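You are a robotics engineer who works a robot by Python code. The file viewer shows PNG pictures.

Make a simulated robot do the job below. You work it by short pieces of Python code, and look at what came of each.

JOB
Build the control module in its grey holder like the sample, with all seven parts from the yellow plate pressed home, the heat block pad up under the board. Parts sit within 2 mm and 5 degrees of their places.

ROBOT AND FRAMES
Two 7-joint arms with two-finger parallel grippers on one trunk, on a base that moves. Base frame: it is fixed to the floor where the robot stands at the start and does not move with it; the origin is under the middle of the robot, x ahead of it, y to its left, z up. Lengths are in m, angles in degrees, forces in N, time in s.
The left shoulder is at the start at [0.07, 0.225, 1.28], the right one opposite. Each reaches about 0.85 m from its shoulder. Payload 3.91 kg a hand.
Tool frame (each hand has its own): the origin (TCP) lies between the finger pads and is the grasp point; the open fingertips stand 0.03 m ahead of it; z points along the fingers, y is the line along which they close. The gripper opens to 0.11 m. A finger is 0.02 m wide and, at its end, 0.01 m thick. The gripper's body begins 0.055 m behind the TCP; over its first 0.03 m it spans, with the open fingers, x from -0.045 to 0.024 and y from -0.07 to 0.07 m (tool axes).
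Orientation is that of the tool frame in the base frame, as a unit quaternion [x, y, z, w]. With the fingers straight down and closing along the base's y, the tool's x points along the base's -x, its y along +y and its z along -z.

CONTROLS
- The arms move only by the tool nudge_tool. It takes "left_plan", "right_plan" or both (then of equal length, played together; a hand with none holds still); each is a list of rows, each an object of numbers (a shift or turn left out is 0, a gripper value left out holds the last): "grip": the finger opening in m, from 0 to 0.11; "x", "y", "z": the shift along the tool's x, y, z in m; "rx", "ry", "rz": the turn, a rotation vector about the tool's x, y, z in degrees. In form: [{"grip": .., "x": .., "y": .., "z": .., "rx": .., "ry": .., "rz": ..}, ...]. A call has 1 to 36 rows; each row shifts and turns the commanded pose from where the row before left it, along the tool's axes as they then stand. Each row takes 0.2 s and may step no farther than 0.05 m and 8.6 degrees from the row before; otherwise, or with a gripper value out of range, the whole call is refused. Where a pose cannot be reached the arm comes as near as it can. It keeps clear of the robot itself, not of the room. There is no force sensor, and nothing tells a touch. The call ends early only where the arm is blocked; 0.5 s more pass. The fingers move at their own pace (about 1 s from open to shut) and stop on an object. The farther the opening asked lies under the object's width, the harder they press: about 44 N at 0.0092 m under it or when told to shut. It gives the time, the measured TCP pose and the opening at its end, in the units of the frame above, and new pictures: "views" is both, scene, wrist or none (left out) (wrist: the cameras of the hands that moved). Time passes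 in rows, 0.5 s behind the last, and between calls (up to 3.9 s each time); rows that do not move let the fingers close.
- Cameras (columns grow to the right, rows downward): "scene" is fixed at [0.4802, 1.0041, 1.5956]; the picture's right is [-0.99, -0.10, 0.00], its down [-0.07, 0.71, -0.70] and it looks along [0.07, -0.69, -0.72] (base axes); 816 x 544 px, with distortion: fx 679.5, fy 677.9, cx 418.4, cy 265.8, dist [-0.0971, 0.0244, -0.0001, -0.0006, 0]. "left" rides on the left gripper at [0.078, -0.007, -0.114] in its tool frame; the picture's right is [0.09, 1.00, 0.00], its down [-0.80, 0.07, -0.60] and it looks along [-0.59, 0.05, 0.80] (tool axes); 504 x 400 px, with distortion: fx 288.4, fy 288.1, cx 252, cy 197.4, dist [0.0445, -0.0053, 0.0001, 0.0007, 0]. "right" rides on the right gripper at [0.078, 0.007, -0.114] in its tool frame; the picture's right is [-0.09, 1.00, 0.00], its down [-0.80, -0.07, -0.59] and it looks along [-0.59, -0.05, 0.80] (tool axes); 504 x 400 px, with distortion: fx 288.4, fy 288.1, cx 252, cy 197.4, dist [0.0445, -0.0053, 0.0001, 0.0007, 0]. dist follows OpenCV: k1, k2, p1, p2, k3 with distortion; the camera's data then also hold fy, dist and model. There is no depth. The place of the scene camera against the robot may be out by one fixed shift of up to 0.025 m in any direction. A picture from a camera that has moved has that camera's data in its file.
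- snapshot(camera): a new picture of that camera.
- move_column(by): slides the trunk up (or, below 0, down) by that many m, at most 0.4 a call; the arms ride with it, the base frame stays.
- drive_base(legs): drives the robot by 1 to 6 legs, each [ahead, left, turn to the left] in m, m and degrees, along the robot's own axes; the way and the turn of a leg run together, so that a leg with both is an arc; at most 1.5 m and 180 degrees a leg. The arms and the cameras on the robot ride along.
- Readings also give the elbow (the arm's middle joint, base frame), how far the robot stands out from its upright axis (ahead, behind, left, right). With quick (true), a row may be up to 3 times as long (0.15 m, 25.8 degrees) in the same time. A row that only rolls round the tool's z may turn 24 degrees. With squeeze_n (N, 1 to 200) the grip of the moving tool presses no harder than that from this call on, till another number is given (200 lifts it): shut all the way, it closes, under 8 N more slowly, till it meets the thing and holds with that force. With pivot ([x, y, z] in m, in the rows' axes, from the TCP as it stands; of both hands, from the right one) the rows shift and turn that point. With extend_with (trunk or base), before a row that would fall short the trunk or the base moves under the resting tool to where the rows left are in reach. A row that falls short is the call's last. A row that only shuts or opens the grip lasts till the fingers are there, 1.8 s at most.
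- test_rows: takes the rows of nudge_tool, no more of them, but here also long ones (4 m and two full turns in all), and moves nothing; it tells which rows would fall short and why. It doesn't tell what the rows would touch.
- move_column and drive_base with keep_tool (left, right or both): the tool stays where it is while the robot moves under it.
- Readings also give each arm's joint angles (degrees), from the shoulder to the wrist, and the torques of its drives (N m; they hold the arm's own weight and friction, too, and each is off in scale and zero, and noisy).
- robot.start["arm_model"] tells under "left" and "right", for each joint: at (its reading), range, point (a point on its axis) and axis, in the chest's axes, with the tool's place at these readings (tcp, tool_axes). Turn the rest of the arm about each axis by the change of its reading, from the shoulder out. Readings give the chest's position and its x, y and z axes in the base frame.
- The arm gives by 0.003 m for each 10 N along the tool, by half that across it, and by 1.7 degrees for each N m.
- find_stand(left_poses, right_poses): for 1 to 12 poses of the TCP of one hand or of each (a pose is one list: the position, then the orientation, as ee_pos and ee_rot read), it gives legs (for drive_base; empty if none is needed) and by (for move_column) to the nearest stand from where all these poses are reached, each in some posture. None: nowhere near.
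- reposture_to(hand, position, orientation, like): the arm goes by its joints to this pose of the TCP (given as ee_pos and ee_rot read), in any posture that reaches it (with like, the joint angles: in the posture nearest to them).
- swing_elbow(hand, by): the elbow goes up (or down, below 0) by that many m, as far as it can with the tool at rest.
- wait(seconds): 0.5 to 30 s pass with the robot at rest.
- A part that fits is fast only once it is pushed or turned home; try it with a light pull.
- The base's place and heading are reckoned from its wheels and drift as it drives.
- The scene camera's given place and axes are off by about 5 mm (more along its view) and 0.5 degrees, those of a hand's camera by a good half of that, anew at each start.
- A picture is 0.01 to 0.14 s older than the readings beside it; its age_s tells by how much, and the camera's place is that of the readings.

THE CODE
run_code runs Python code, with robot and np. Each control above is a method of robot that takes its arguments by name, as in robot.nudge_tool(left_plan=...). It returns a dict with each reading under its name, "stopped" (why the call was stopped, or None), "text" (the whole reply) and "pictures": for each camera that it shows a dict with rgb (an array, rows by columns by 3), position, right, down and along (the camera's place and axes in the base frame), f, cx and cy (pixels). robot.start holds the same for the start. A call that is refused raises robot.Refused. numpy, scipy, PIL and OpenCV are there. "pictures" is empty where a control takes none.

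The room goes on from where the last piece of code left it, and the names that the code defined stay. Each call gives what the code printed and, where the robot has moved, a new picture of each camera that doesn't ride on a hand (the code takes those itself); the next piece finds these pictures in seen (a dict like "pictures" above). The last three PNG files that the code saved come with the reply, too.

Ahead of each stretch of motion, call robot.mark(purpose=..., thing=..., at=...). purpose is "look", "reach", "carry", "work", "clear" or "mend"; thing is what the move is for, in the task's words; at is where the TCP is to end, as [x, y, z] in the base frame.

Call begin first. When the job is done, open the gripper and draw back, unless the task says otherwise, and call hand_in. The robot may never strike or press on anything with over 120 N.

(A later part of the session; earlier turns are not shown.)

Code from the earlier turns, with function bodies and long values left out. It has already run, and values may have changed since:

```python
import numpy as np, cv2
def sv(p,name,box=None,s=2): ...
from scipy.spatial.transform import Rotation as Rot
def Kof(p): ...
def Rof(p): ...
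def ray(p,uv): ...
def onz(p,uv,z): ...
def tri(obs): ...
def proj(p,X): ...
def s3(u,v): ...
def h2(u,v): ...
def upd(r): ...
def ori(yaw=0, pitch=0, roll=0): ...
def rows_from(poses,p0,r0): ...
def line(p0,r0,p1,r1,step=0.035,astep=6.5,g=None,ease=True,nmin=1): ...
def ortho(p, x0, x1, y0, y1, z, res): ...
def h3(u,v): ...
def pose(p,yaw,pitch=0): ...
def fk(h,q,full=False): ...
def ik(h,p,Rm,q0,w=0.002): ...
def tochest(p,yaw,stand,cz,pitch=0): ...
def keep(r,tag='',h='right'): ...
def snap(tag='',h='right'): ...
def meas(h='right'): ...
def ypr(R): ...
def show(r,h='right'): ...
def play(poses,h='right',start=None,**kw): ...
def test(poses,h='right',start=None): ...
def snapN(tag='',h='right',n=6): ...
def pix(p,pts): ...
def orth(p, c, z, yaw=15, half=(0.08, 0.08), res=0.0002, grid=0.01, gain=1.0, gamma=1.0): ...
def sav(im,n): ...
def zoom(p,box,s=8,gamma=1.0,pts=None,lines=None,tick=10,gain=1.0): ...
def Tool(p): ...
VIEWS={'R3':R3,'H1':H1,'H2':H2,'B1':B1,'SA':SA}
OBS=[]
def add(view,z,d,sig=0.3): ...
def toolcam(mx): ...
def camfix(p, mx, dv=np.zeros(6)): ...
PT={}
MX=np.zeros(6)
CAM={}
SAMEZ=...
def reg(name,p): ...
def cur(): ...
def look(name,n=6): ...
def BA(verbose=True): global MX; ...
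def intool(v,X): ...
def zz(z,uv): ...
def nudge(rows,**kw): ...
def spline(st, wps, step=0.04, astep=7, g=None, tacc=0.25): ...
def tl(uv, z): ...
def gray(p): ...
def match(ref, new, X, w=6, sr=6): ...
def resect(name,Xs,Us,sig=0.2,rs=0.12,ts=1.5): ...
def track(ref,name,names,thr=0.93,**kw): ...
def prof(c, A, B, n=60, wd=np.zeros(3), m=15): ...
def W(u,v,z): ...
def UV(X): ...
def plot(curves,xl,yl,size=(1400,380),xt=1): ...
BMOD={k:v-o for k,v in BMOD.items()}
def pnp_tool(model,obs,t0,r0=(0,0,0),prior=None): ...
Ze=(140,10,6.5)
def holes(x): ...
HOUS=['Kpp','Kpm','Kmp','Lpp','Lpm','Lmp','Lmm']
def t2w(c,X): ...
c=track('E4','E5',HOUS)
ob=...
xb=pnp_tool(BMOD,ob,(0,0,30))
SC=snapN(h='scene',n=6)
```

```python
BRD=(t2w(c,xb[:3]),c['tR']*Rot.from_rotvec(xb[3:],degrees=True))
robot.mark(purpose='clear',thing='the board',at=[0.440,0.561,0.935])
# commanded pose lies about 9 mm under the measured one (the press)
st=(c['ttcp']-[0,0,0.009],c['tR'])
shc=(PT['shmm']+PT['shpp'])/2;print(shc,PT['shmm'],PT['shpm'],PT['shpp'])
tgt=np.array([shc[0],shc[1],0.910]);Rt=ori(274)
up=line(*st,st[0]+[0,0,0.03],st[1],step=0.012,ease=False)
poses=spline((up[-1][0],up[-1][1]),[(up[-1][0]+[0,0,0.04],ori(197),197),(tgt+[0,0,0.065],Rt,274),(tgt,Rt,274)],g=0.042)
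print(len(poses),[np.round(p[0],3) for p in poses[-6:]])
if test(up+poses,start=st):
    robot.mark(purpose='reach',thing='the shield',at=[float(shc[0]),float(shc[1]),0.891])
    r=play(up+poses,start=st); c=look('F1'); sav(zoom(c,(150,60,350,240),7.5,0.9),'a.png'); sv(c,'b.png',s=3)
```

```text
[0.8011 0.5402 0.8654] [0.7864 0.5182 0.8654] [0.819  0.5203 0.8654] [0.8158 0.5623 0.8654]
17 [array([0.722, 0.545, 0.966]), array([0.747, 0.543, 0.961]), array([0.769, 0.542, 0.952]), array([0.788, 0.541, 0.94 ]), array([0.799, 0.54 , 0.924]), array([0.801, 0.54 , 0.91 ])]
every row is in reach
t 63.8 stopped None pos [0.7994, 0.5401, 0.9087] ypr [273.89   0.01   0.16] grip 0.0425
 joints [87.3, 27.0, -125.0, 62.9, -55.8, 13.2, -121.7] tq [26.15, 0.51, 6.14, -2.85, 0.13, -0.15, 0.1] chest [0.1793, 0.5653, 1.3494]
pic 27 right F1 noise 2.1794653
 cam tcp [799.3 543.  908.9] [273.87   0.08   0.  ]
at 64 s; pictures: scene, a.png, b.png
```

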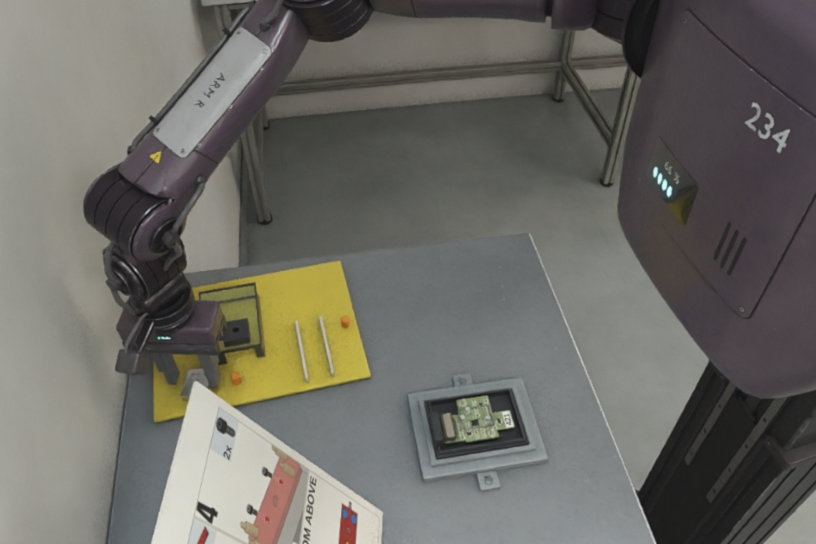

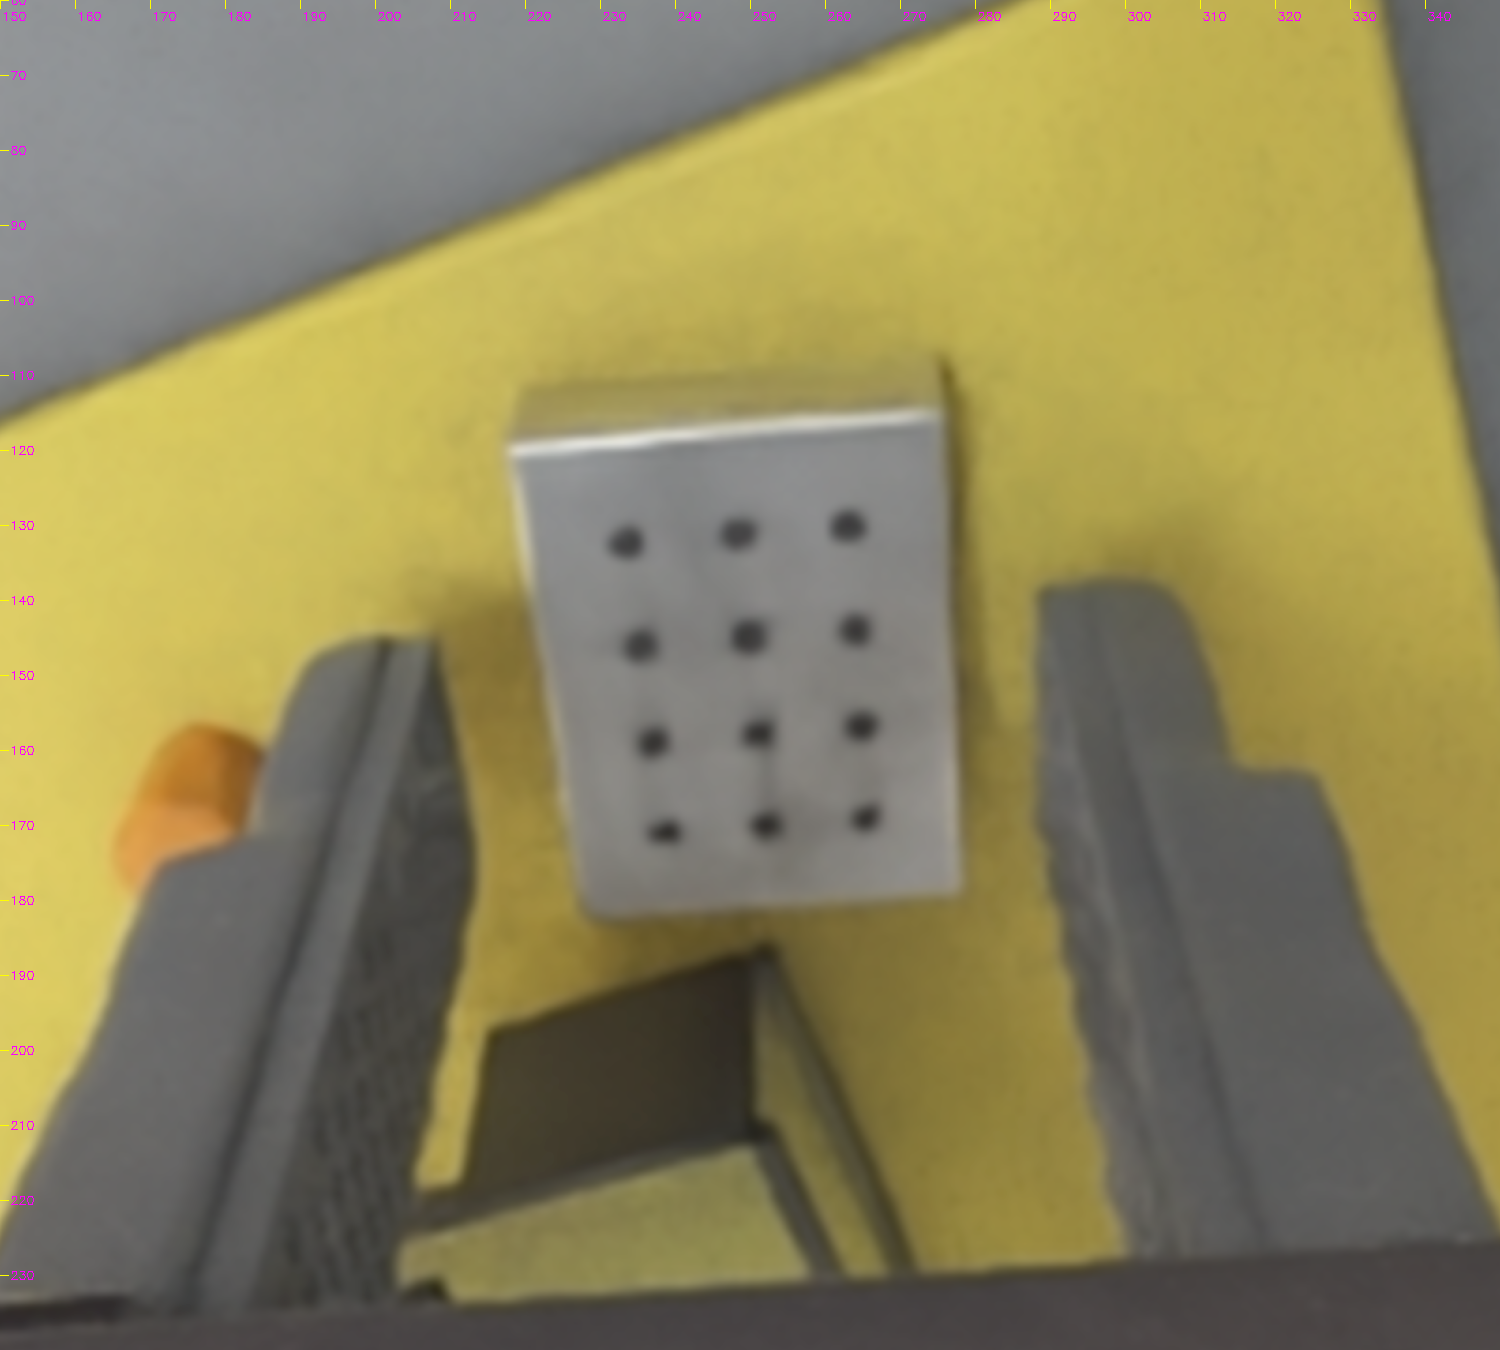

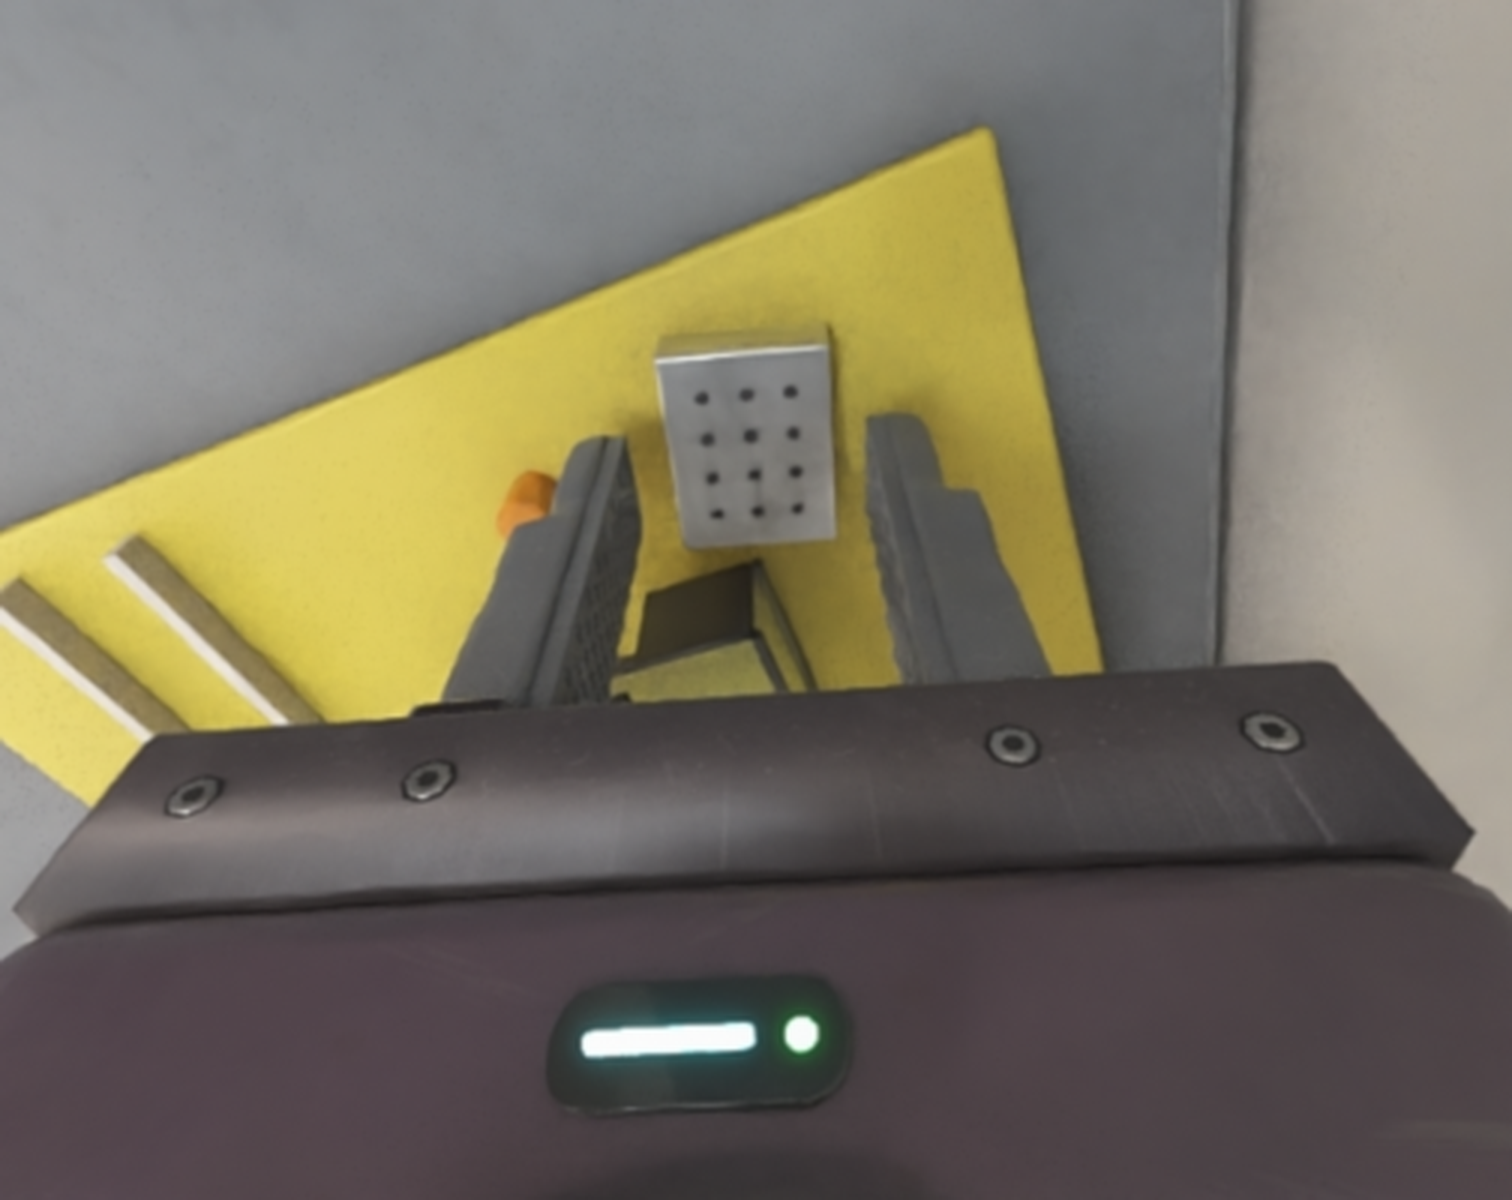

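```python
def blob(p,uv,r=3.0,dark=True):
    G=gray(p);uv=np.array(uv,float)
    for _ in range(4):
        g=np.arange(-r*1.3,r*1.3+.01,.25);U,V=np.meshgrid(uv[0]+g,uv[1]+g);I=cv2.remap(G,U.astype('f4'),V.astype('f4'),cv2.INTER_CUBIC)
        d=np.hypot(U-uv[0],V-uv[1]);bg=np.median(I[(d>r)&(d<r*1.3)]);w=(bg-I) if dark else (I-bg);w=np.clip(w-0.25*w[d<r].max(),0,None)*(d<r)
        uv=np.array([(w*U).sum(),(w*V).sum()])/w.sum()
    return uv
SHN=['s%d%d'%(i,j) for i in range(4) for j in range(3)]
Zf=(150,60,7.5)
for v,z,L_ in [('F1',Zf,[(626,542),(739,533),(848,526),(641,646),(749,637),(855,630),(653,742),(758,733),(862,726),(664,832),(766,825),(866,818)]),
  ('B1',(240,15,6),[(772,345),(840,364),(905,385),(733,420),(798,440),(863,459),(697,491),(763,510),(823,528),(660,561),(727,579),(786,597)]),
  ('B2',(-1/3,-1/3,3),[(1194,455),(1231,470),(1264,486),(1164,491),(1199,506),(1232,521),(1136,524),(1170,539),(1203,552),(1108,557),(1142,570),(1174,583)])]:
    for n,uv in zip(SHN,L_): OBS.append((v,n,blob(VIEWS[v],zz(z,uv),3.2),0.25))
add('F1',Zf,dict(shmm=(586,921,.5),shpm=(963,893,.5),shpp=(944,410,.5),shmp=(506,447,.5)))
add('B1',(240,15,6),dict(shmp=(741,245,.5)));add('B2',(-1/3,-1/3,3),dict(shmp=(1188,400,.5)))
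add('F1',(-1/3,-1/3,3),dict(Y2=(993,128,.8),rail2=(110,559,.6)))
SAMEZ[:]=[g for g in SAMEZ if 'shmm' not in g]+[SHN+['shmm','shpm','shpp','shmp']]
BA(['s00','s32','shmm','Y2','cap2'])
c=CAM['F1'];T_={k:intool(c,PT[k])*1e3 for k in SHN+['shmm','shpm','shpp','shmp']}
for k in T_: print(k,np.round(T_[k],1))
print('holes centre',np.mean([T_[k] for k in SHN],0),'corners',np.mean([T_[k] for k in ['shmm','shpm','shpp','shmp']],0),'plate',intool(c,PT['Y2'])*1e3,c['ttcp'],ypr(c['tR']))
for z in (53,54,55,56,57): print(z,tl(zz(Zf,(521,385)),z),tl(zz(Zf,(940,357)),z))
```

```text
mount [-0.04  1.51  0.81 -0.06 -0.1  -0.06] sd [0.38 0.37 0.47 0.11 0.11 0.1 ] cost 137.5 737
B1 [-0.14  0.81 -0.13 -0.06  0.06  0.02] rms 0.34 [('cpp', [-1.3, 0.0]), ('fpp', [-1.0, -0.5]), ('fmp', [-1.9, -0.5])]
B2 [ 0.27  0.41  1.    0.05  0.01 -0.03] rms 0.27 []
B3 [-0.47  0.16  1.45 -0.02  0.03  0.06] rms 0.29 [('shmm', [0.8, -0.1])]
D1 [-0.41 -0.38  0.34 -0.02  0.03 -0.01] rms 0.23 []
D2 [ 0.72 -0.77 -0.38 -0.02 -0.01 -0.01] rms 0.21 []
E1 [ 0.38 -0.29  0.55 -0.07  0.08 -0.09] rms 0.39 []
E2 [ 0.22 -0.04  1.09  0.01 -0.04  0.03] rms 0.29 []
F1 [ 1.06 -0.71 -0.61  0.04 -0.09 -0.03] rms 0.32 [('rail2', [-0.1, -1.4])]
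H1 [-0.1   0.75 -0.47  0.09 -0.01 -0.  ] rms 0.26 []
H2 [ 0.02  0.44 -0.09  0.06  0.03 -0.02] rms 0.23 []
H3 [ 0.76 -0.26 -0.79 -0.    0.    0.04] rms 0.25 []
H4 [ 1.46 -0.67  0.29 -0.03 -0.05 -0.02] rms 0.33 [('Kpm', [-0.4, 0.8])]
R3 [ 0.38 -0.73  0.62 -0.09 -0.04  0.01] rms 0.40 [('Y1', [-1.1, -0.1]), ('shpp', [-1.0, 0.5]), ('rail2', [-0.8, -0.0]), ('Lpm', [-0.8, -0.9])]
SA [-9.44 -4.61 -1.61  0.35  0.15 -0.29] rms 0.26 []
   s00 [791.7 552.5 866.4] [0.6 0.5 0.8]
   s32 [810.1 527.8 866.5] [0.6 0.5 0.8]
  shmm [785.8 518.3 866.3] [0.6 0.5 0.8]
    Y2 [843.2 594.5 852.6] [0.8 0.6 0.9]
  cap2 [752.6 525.2 867.8] [0.5 0.5 0.9]
s00 [10.8 -8.  41.8]
s01 [10.8  0.5 41.8]
s02 [10.8  8.9 41.8]
s10 [ 2.2 -8.  41.8]
s11 [ 2.1  0.4 41.9]
s12 [ 2.1  8.8 41.9]
s20 [-6.4 -8.1 41.8]
s21 [-6.4  0.5 41.9]
s22 [-6.4  8.8 41.9]
s30 [-15.1  -8.1  41.9]
s31 [-15.1   0.5  41.8]
s32 [-15.1   8.7  41.8]
shmm [-23.  -16.2  42. ]
shpm [-23.   16.3  41.9]
shpp [18.9 16.1 42.2]
shmp [ 19.  -16.3  42.1]
holes centre [-2.1414  0.4135 41.8425] corners [-2.0119 -0.0132 42.0412] plate [49.2195 46.157  55.6948] [0.8004 0.5423 0.9083] [273.847    0.0444   0.0983]
53 [ 19.5726 -15.9921  53.    ] [18.9153 16.6548 53.    ]
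54 [ 19.2213 -16.1396  54.    ] [18.5599 16.7038 54.    ]
55 [ 18.8699 -16.287   55.    ] [18.2046 16.7528 55.    ]
56 [ 18.5186 -16.4344  56.    ] [17.8493 16.8018 56.    ]
57 [ 18.1672 -16.5818  57.    ] [17.494  16.8508 57.    ]
at 64 s; pictures: none, as the robot has not moved
```

```python
o=np.mean([T_[k] for k in SHN],0)*[1,0,1]+[0.1,0.1,0];SMOD={k:v-o for k,v in T_.items()}
r=nudge([dict(x=-2.1,y=0.1,z=3),dict(z=6),dict(z=5),dict(z=2.4),{},dict(grip=0)],squeeze_n=38)
c=look('F2')
def shield_pose(c,x0):
    tc=toolcam(MX);X={k:(Rot.from_rotvec(x0[3:],degrees=True).apply(SMOD[k])+x0[:3])*1e-3 for k in SHN}
    ob={k:blob(c,blob(c,np.array(pix(tc,X[k])),5),3.6) for k in SHN}
    return pnp_tool(SMOD,ob,x0[:3],x0[3:],prior=[5,5,5,1,1,3]),ob
xs,ob=shield_pose(c,np.array([0,0,25.5,0,0,0.]))
sav(zoom(c,(150,60,350,240),7.5,0.9,pts=list(ob.values())),'a.png')
```

```text
t 65.9 stopped None pos [0.8022, 0.5402, 0.8945] ypr [273.89  -0.08  -0.08] grip 0.0317
 joints [85.2, 26.1, -125.4, 60.4, -54.2, 13.5, -122.4] tq [24.24, -0.24, 5.49, -3.46, 0.23, -0.07, 0.08] chest [0.1789, 0.5656, 1.3494]
pic 28 right F2 noise 1.8182199
 cam tcp [801.2 539.6 892.6] [273.8    0.02  -0.08]
 in tool [ 0.53 -0.04 25.71  0.18  0.38  0.04] sd [0.47 0.07 0.84 0.72 0.7  0.27] rms 0.10
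at 66 s; pictures: scene, a.png
```

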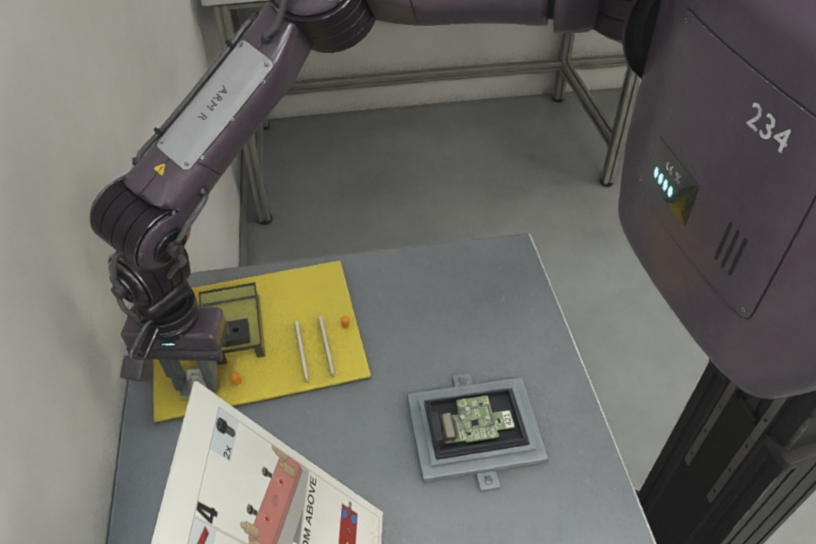

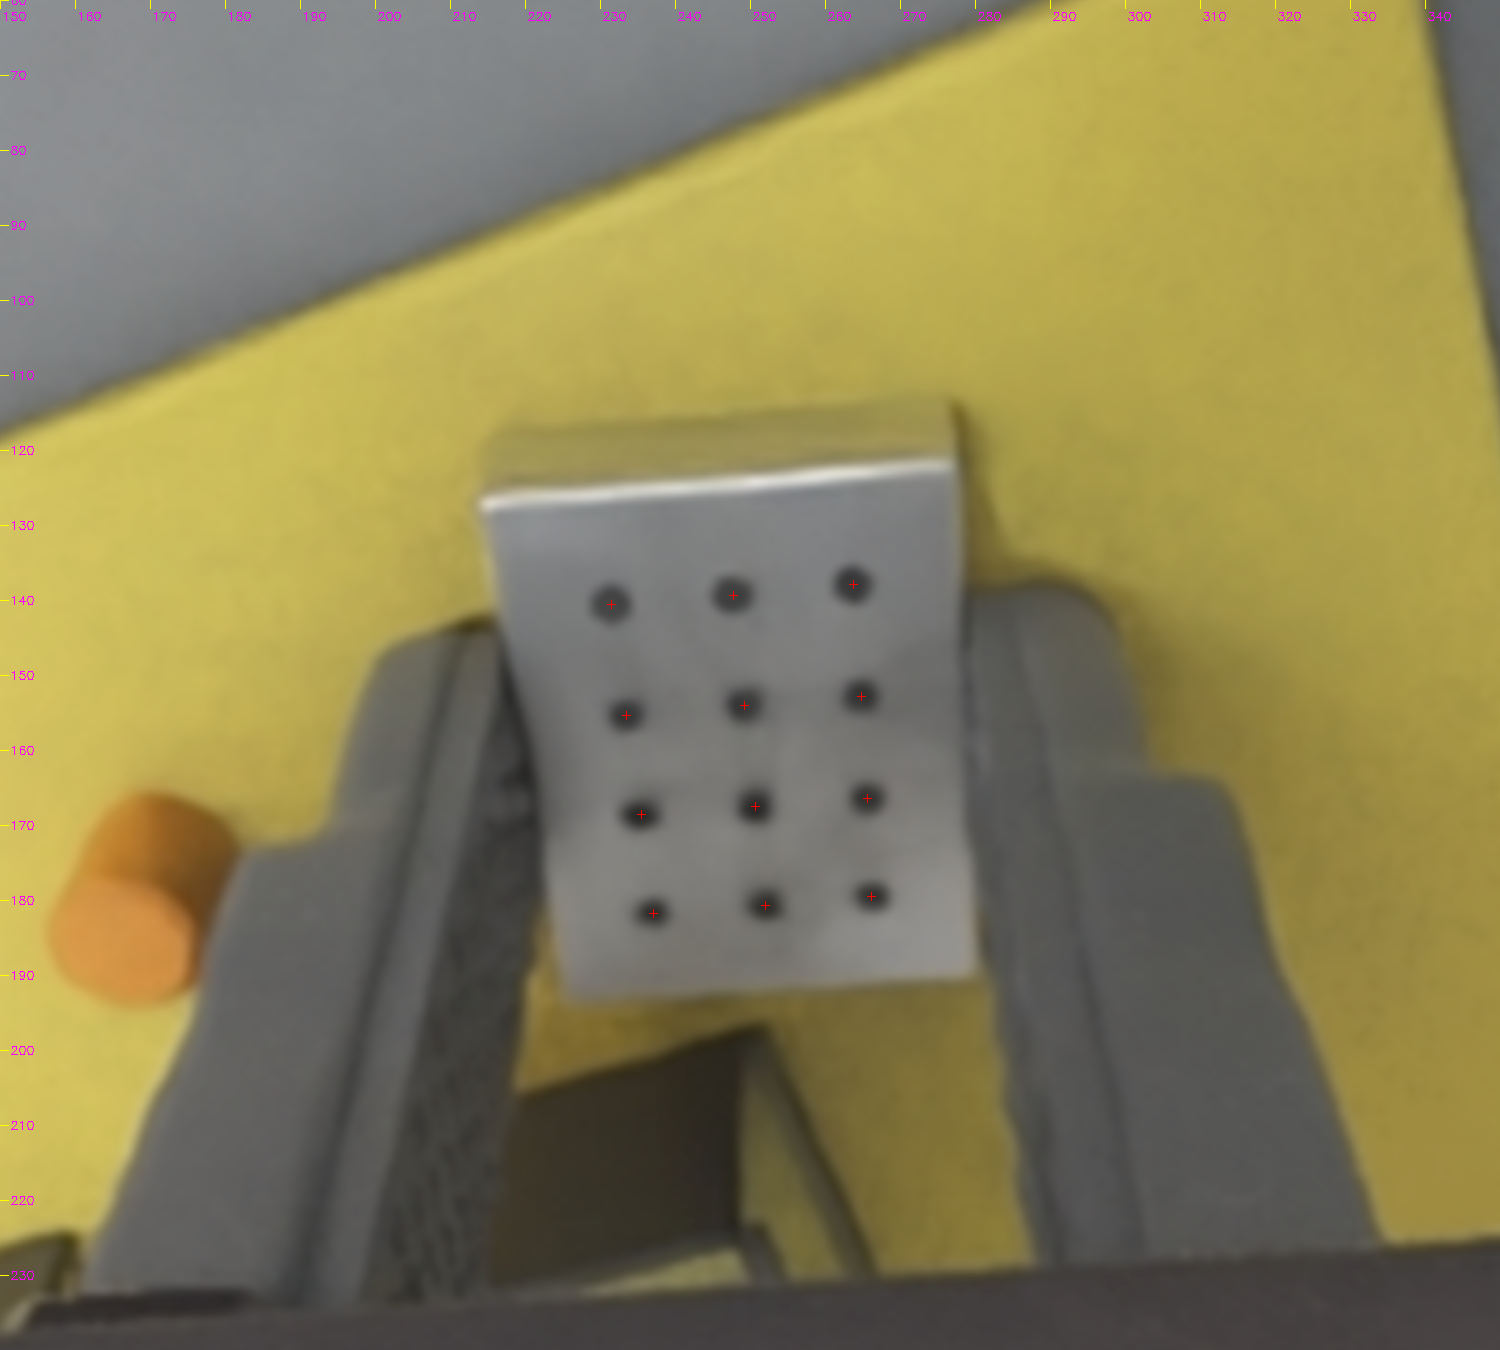

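```python
c5=CAM['E5'];Zg=(205,105,15)
def inboard(X): return BRD[1].inv().apply(X-BRD[0])*1e3
for n,uv,z in [('near out bot',(430,272),30.1),('near out bot',(1000,214),30.1),('far in bot',(430,1178),30.1),('far in bot',(900,1152),30.1),('left in bot',(275,400),30.1),('right in bot',(1028,330),30.1),
   ('near top',(430,302),26.3),('far top',(480,1238),26.3),('far top',(950,1197),26.3),('left top',(238,400),26.3),('left top',(345,950),26.3),('right top',(1078,760),26.3),('right top',(1068,450),26.3)]:
    print(n,np.round(inboard(t2w(c5,tl(zz(Zg,uv),z))),2))
FEN=np.array([1.5,0.6,0])
fw=BRD[0]+BRD[1].apply(FEN*1e-3)
c=CAM['F2'];st=cur()
Rt=ori(194.9);tgt=np.r_[fw[:2],0.931]-Rt.apply([xs[0]*1e-3,xs[1]*1e-3,0])
poses=spline(st,[(st[0]+[0,0,0.085],ori(273),273),(tgt+[0,0,0.05],Rt,194.9),(tgt,Rt,194.9)],step=0.04,astep=6.5)
print(len(poses),[np.round(p[0],3) for p in poses[:6]])
if test(poses,start=st):
    robot.mark(purpose='carry',thing='the shield',at=[float(tgt[0]),float(tgt[1]),0.916])
    r=play(poses,start=st); c=look('G1'); c=track('E4','G1',HOUS,sr=8); sav(zoom(c,(140,10,360,240),6.5,0.7),'a.png')
```

```text
near out bot [20.28 -6.92  0.17]
near out bot [20.62 12.77  0.3 ]
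far in bot [-17.04 -11.66  -0.25]
far in bot [-17.43   7.04  -0.13]
left in bot [ 16.1  -12.95   0.08]
right in bot [16.37 13.55  0.26]
near top [20.79 -6.64 -3.63]
far top [-17.47  -9.52  -4.04]
far top [-17.13   8.9   -3.92]
left top [ 17.87 -13.63  -3.7 ]
left top [ -4.07 -12.99  -3.93]
right top [ 1.51 14.53 -3.69]
right top [13.56 14.61 -3.56]
18 [array([0.8  , 0.54 , 0.908]), array([0.793, 0.54 , 0.926]), array([0.778, 0.541, 0.944]), array([0.758, 0.542, 0.957]), array([0.735, 0.544, 0.966]), array([0.71 , 0.545, 0.972])]
every row is in reach
t 70.0 stopped None pos [0.4422, 0.5579, 0.929] ypr [195.29  -0.14  -0.21] grip 0.0319
 joints [79.6, 30.4, -118.4, 128.3, -67.6, -27.9, 10.7] tq [14.3, 0.05, 5.98, 5.03, -0.17, -0.06, 0.06] chest [0.1776, 0.5654, 1.3492]
pic 29 right G1 noise 2.4895113
 cam tcp [441.5 559.3 929.2] [195.23  -0.15  -0.31]
 unmatched [('Lpm', 0.86), ('Lmp', 0), ('Lmm', 0.63)]
 G1 tcp [441.43 557.38 929.82] [195.24  -0.11  -0.31] n 4 rms 0.35
at 70 s; pictures: scene, a.png
```

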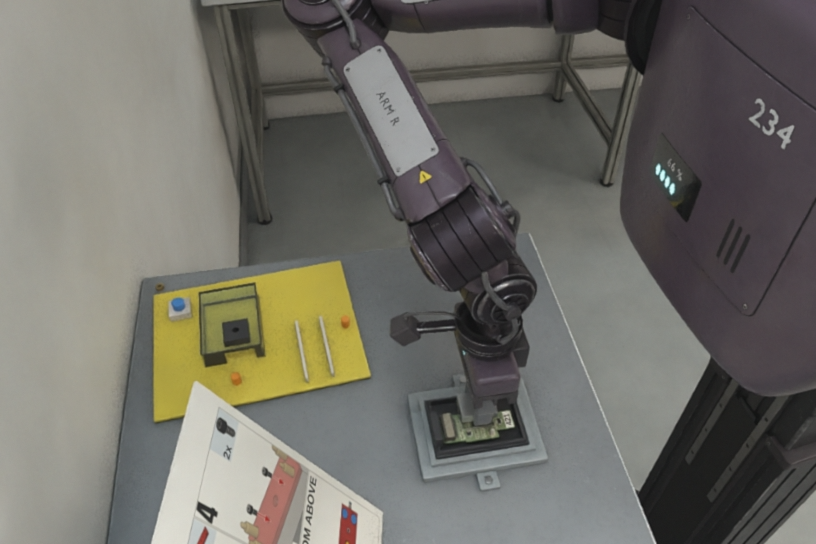

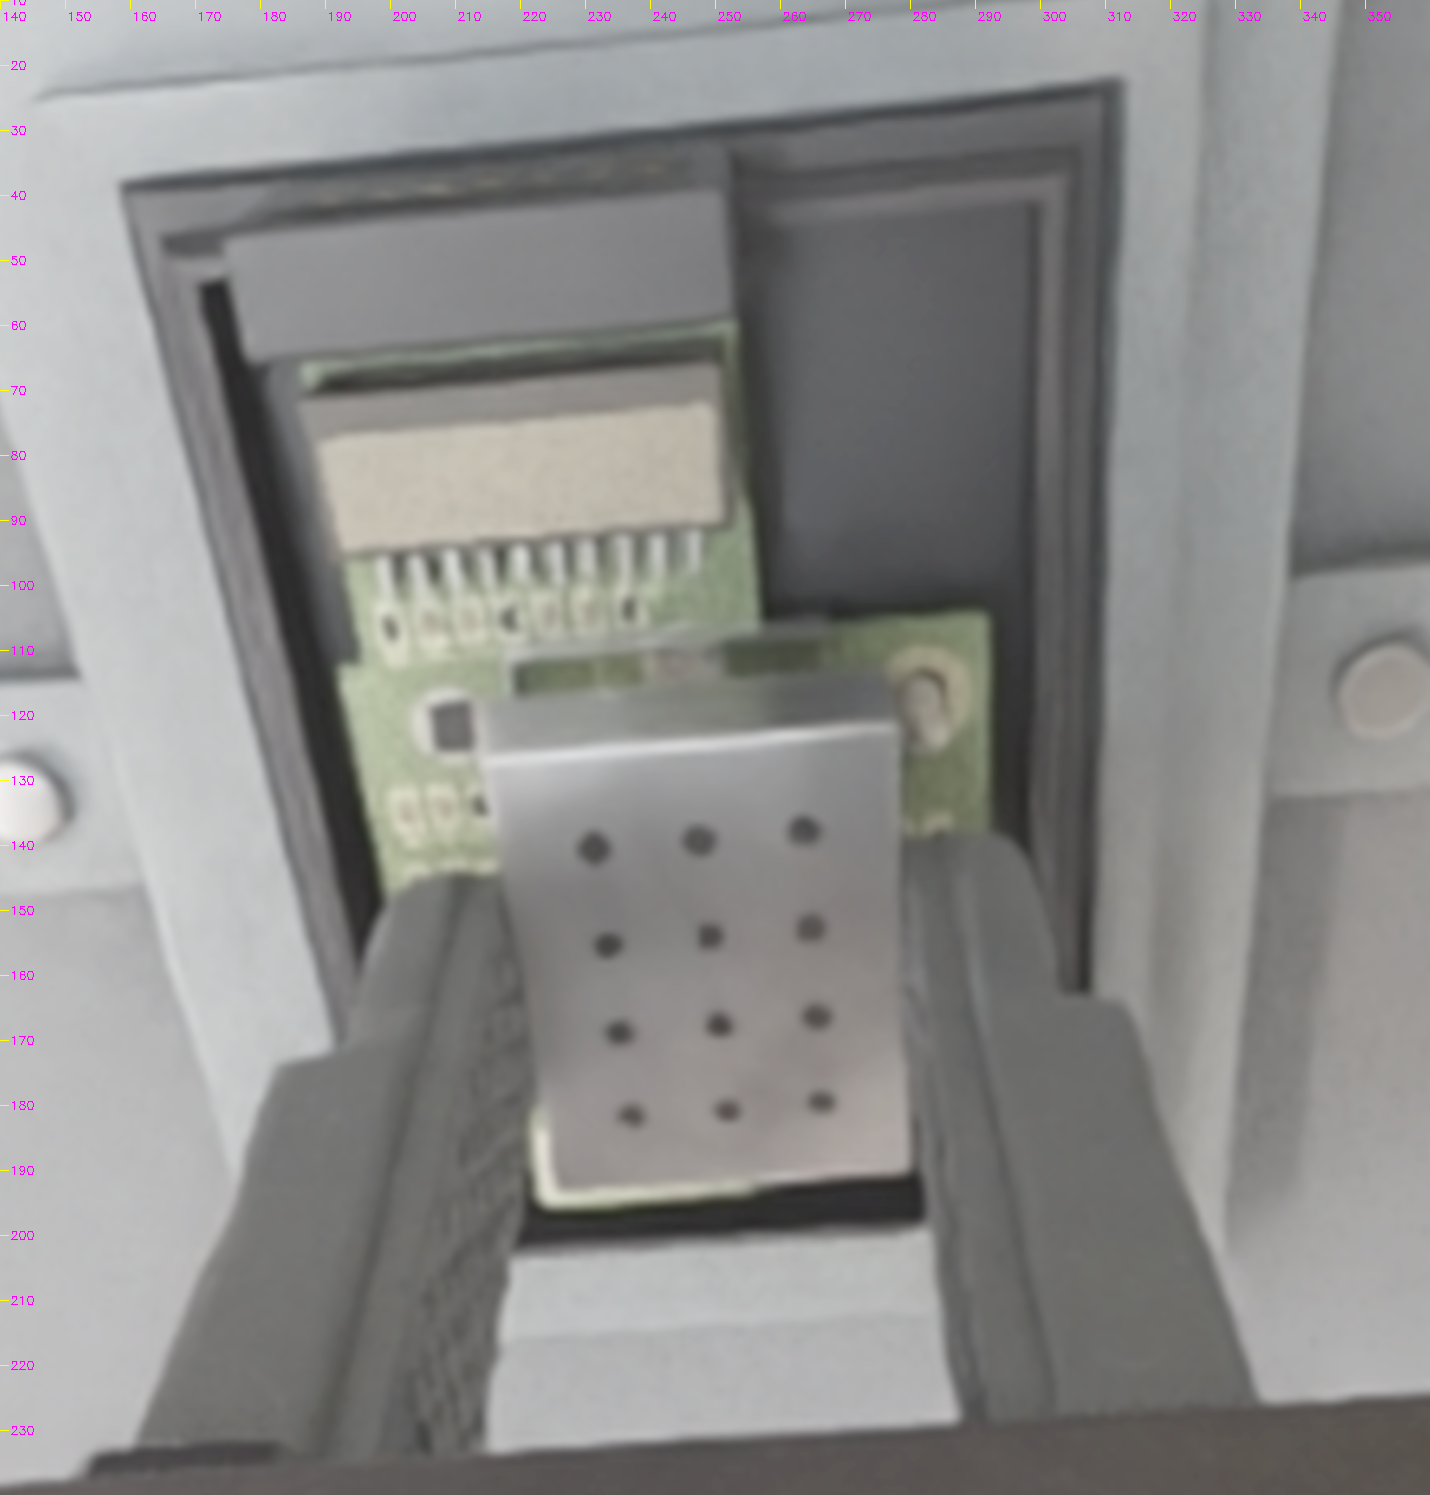

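```python
for k,uv,z in [('m1',(394,724),29.6),('m2',(528,714),29.6),('m3',(660,702),29.6),('m4',(493,913),29.6),('m5',(1003,942),29.6),('wbmm',(1066,700),30.1),('wbpm',(335,769),30.1),('wlab2',(565,1340),30.1),('wlab1',(802,1323),30.1),('wbmp',(1045,1120),30.1),('wbh2',(989,792),30.1),('wbh1',(476,1097),30.1),('wc1',(462,828),29.3),
               ('wcpm',(309,523),21.0),('wcmm',(758,480),21.0),('wcmp',(770,605),21.0),('wcpp',(337,649),21.0)]:
    PT[k]=t2w(c5,tl(zz(Ze,uv),z))
BP=['m1','m2','m3','wbmm','wbpm','wcpm','wcmm','wcmp','wcpp','Kpp','Kpm','Lpp','Lpm']
c=track('E5','G1',BP,thr=0.88,sr=8,w=5)
FEN=np.array([1.5,0.45,-3.8]);fw=BRD[0]+BRD[1].apply(FEN*1e-3)
def fence_in(c): 
    print('fence centre in tool',np.round(intool(c,fw)*1e3,2),'rot',np.round((c['tR'].inv()*BRD[1]).as_rotvec(degrees=True),2))
fence_in(c)
xs,ob=shield_pose(c,xs)
print([np.round(tl(zz(Ze,uv),z),1) for uv,z in [((482,758),25.7),((900,722),25.7),((913,1169),25.7),((556,1193),25.7),((484,702),38.5),((886,672),38.5)]])
print('fence corners',[np.round(tl(zz(Ze,uv),intool(c,fw)[2]*1e3),1) for uv in [(505,657),(829,636)]])
```

```text
unmatched [('m3', 0.78), ('Lpm', 0.87)]
 G1 tcp [441.22 557.57 929.94] [195.29  -0.14  -0.21] n 11 rms 0.30
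fence centre in tool [ 1.84 -2.5  48.91] rot [-0.57  0.44  0.51]
 in tool [ 0.75 -0.03 25.3   0.44  0.57 -0.06] sd [0.46 0.07 0.83 0.73 0.7  0.27] rms 0.11
[array([ 21.6, -15.9,  25.7]), array([21.7, 16.6, 25.7]), array([-20.4,  16.4,  25.7]), array([-20.2, -16.1,  25.7]), array([ 21.3, -17.1,  38.5]), array([20.9, 16.3, 38.5])]
fence corners [array([ 21.2, -16.4,  48.9]), array([20.6, 12.1, 48.9])]
at 70 s; pictures: none, as the robot has not moved
```

```python
r=nudge([dict(x=0.7,y=-1.4,z=2,rz=0.3,rx=-0.15),dict(x=0.55,y=-1.1,z=4,rz=0.25,rx=-0.1),dict(z=2.2)])
c=look('G2'); c=track('E5','G2',BP,thr=0.88,sr=8,w=5); fence_in(c); sav(zoom(c,(175,70,320,215),10,0.8),'a.png')
```

```text
t 70.9 stopped None pos [0.4422, 0.5599, 0.9231] ypr [194.7    0.1   -0.13] grip 0.0319
 joints [78.7, 30.0, -118.6, 126.9, -67.0, -28.2, 10.2] tq [14.95, 0.4, 5.88, 4.9, 0.1, -0.09, 0.03] chest [0.1775, 0.5656, 1.3493]
pic 30 right G2 noise 3.1207757
 cam tcp [441.  560.3 921.7] [194.74   0.06  -0.07]
 unmatched [('m2', 0.77), ('m3', 0.49)]
 G2 tcp [441.81 559.63 923.53] [194.81   0.05  -0.04] n 11 rms 0.31
fence centre in tool [ 0.87 -0.83 42.48] rot [-0.39  0.63  0.04]
at 71 s; pictures: scene, a.png
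```

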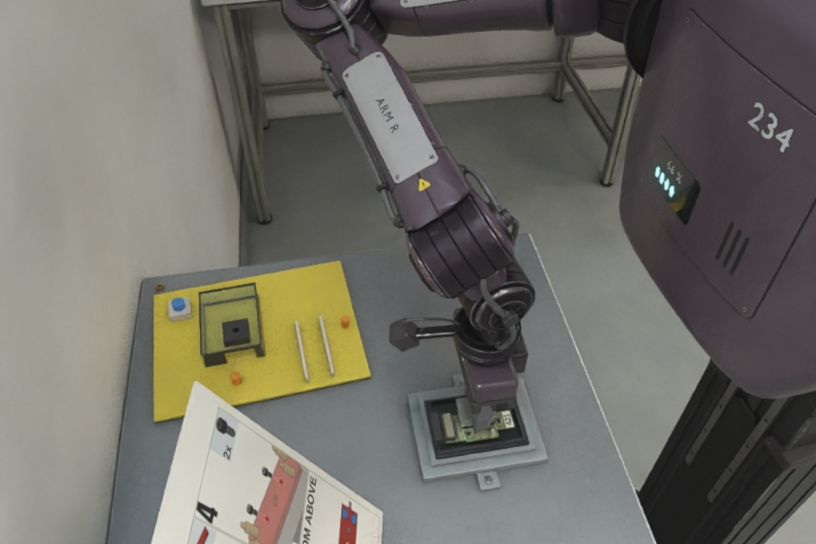

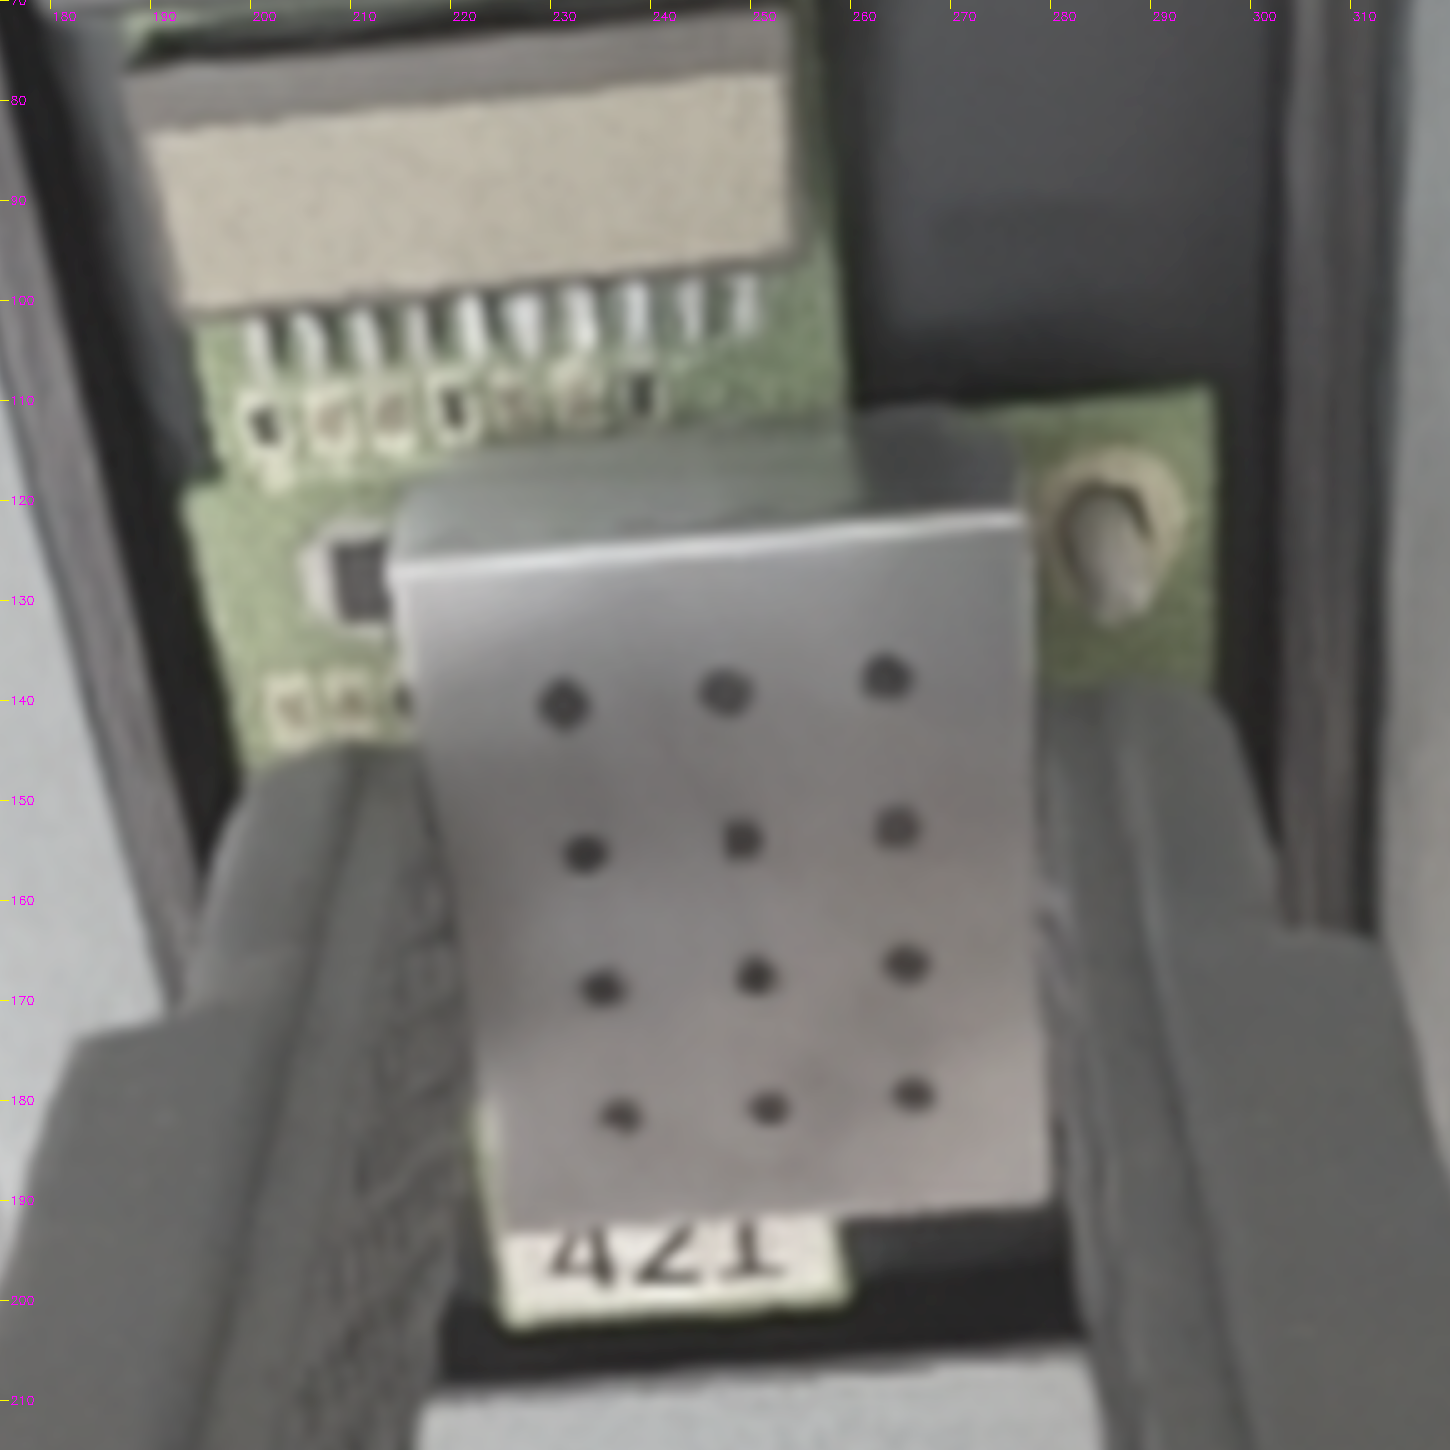

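```python
BP2=['m1','m2','m3','wbmm','wbpm','wcpm','wcmm','wcmp','wcpp','wlab1','wlab2','wbh2']
c=track('E5','G2',BP2,thr=0.85,sr=8,w=5); fence_in(c)
d=intool(c,fw)*1e3-[0.65,0.1,0]
r=nudge([dict(x=d[0],y=d[1],z=1),dict(z=1.3)])
c=look('G3'); c=track('E5','G3',BP2,thr=0.85,sr=8,w=5); fence_in(c)
d=intool(c,fw)*1e3-[0.65,0.1,0];print(d)
sav(zoom(c,(175,70,320,215),10,0.8),'a.png')
```

```text
unmatched [('m2', 0.78), ('m3', 0.48), ('wbh2', 0.74)]
 G2 tcp [441.31 559.75 922.69] [194.81   0.02   0.03] n 9 rms 0.17
fence centre in tool [ 1.31 -0.64 41.64] rot [-0.32  0.6   0.03]
t 71.5 stopped None pos [0.4436, 0.561, 0.9201] ypr [194.7   -0.01  -0.11] grip 0.0319
 joints [78.4, 29.7, -118.6, 126.4, -66.8, -28.3, 10.0] tq [14.51, -0.03, 5.58, 5.0, 0.1, -0.17, 0.06] chest [0.1776, 0.5657, 1.3493]
pic 31 right G3 noise 3.379071
 cam tcp [441.4 561.6 920.1] [194.69   0.04  -0.21]
 unmatched [('m2', 0.77), ('m3', 0.57), ('wbh2', 0.7)]
 G3 tcp [442.22 560.79 920.67] [194.81   0.01  -0.19] n 9 rms 0.16
fence centre in tool [ 0.15  0.29 39.62] rot [-0.55  0.59  0.03]
[-0.4986  0.1925 39.6181]
at 72 s; pictures: scene, a.png
```

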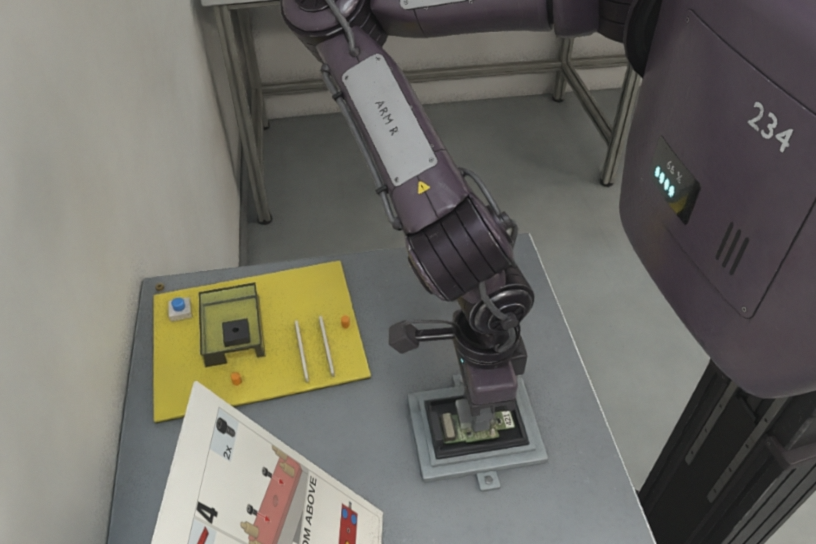

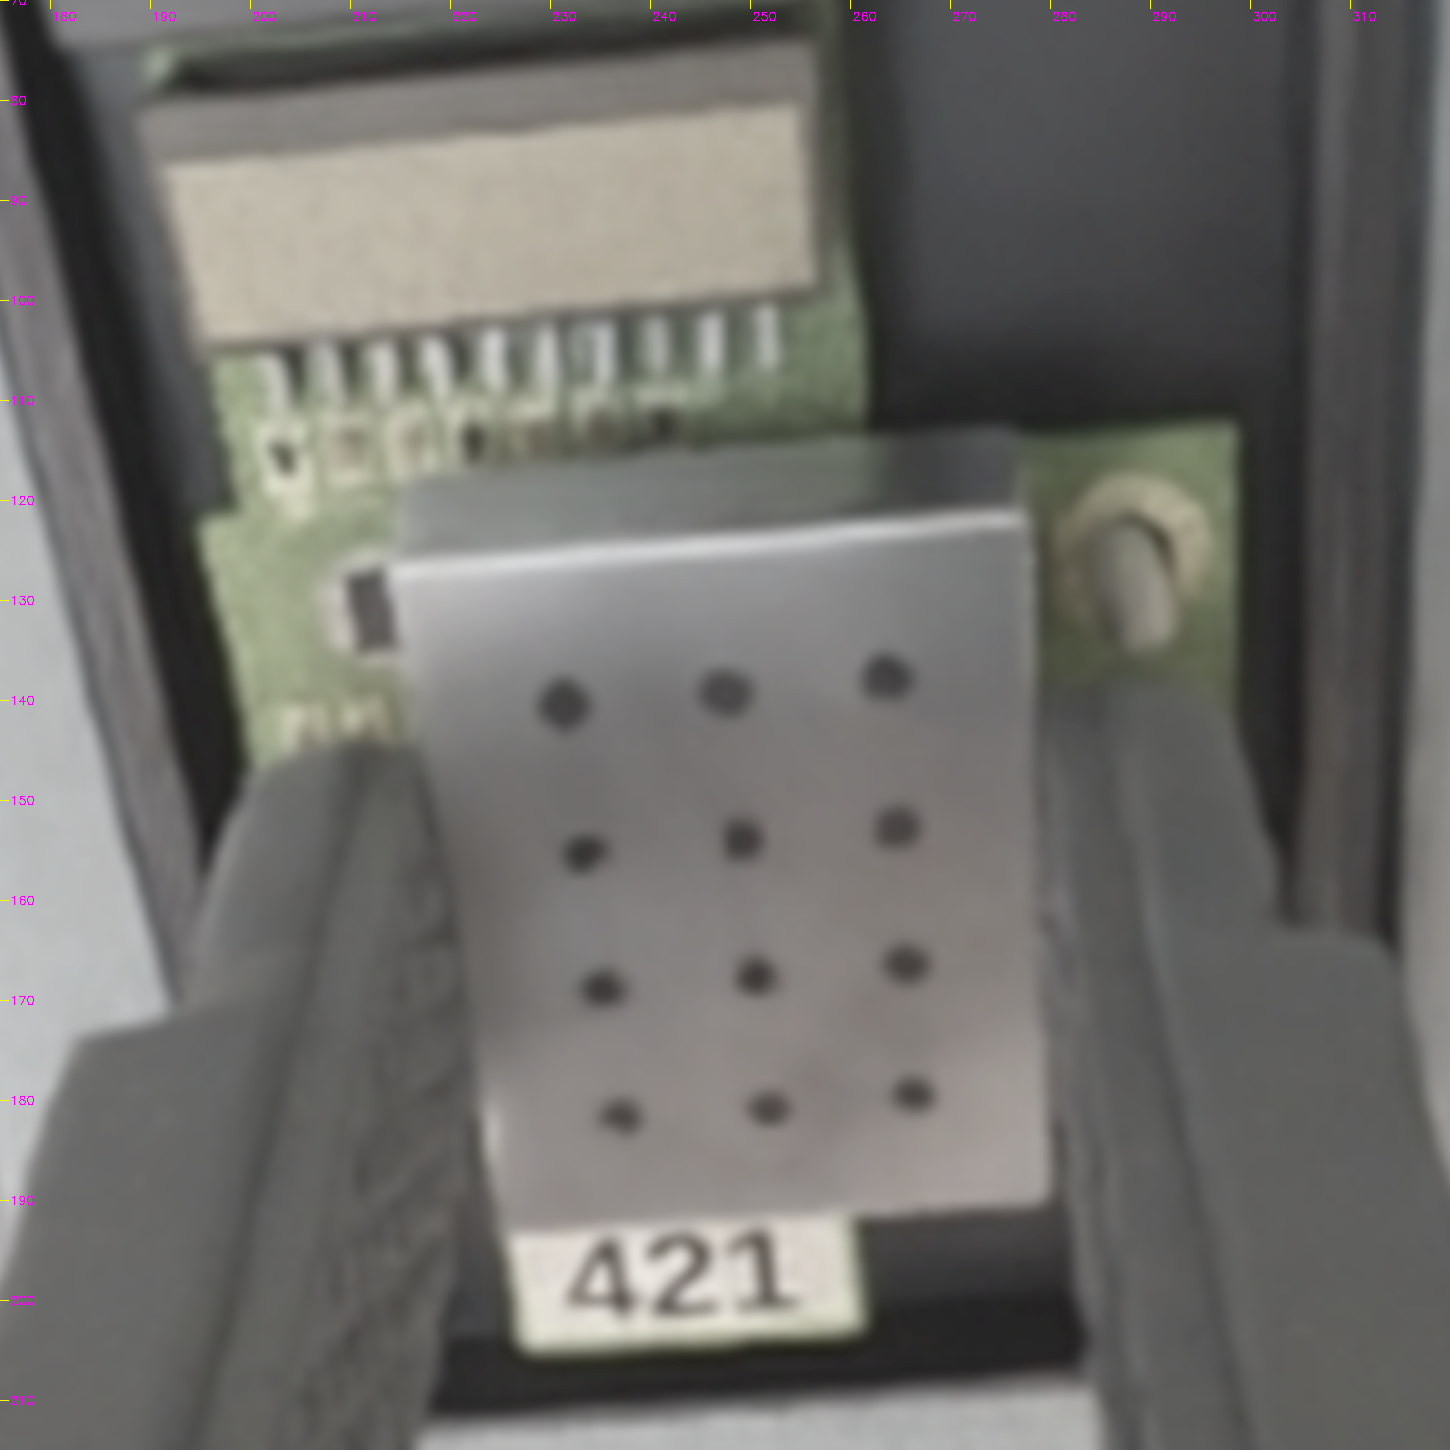

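```python
robot.mark(purpose='work',thing='the shield',at=[0.442,0.5605,0.9157])
r=nudge([dict(x=-0.4,y=0.1,z=0.5),dict(z=2),dict(z=2),dict(z=2.2)])
c=look('G4'); c=track('G3','G4',BP2,thr=0.85,sr=8,w=5); fence_in(c)
xs,ob=shield_pose(c,xs)
sav(zoom(c,(175,70,320,215),10,0.8),'a.png')
```

```text
t 72.8 stopped None pos [0.4428, 0.5607, 0.9155] ypr [194.82   0.08  -0.24] grip 0.0319
 joints [77.6, 29.9, -119.2, 125.5, -65.6, -29.0, 8.5] tq [15.06, -0.09, 6.05, 3.34, -0.4, -0.36, 0.12] chest [0.1774, 0.5649, 1.3498]
pic 32 right G4 noise 8.222357
 cam tcp [442.3 560.2 913.4] [194.79   0.17  -0.27]
 unmatched [('m1', 0.85), ('m2', 0.83)]
 G4 tcp [441.39 560.01 913.97] [194.9    0.15  -0.28] n 10 rms 0.16
fence centre in tool [ 1.22 -0.21 32.92] rot [-0.64  0.73  0.12]
 in tool [ 0.71 -0.04 25.36  0.61  0.66 -0.01] sd [0.45 0.07 0.82 0.71 0.68 0.27] rms 0.11
at 73 s; pictures: scene, a.png
```

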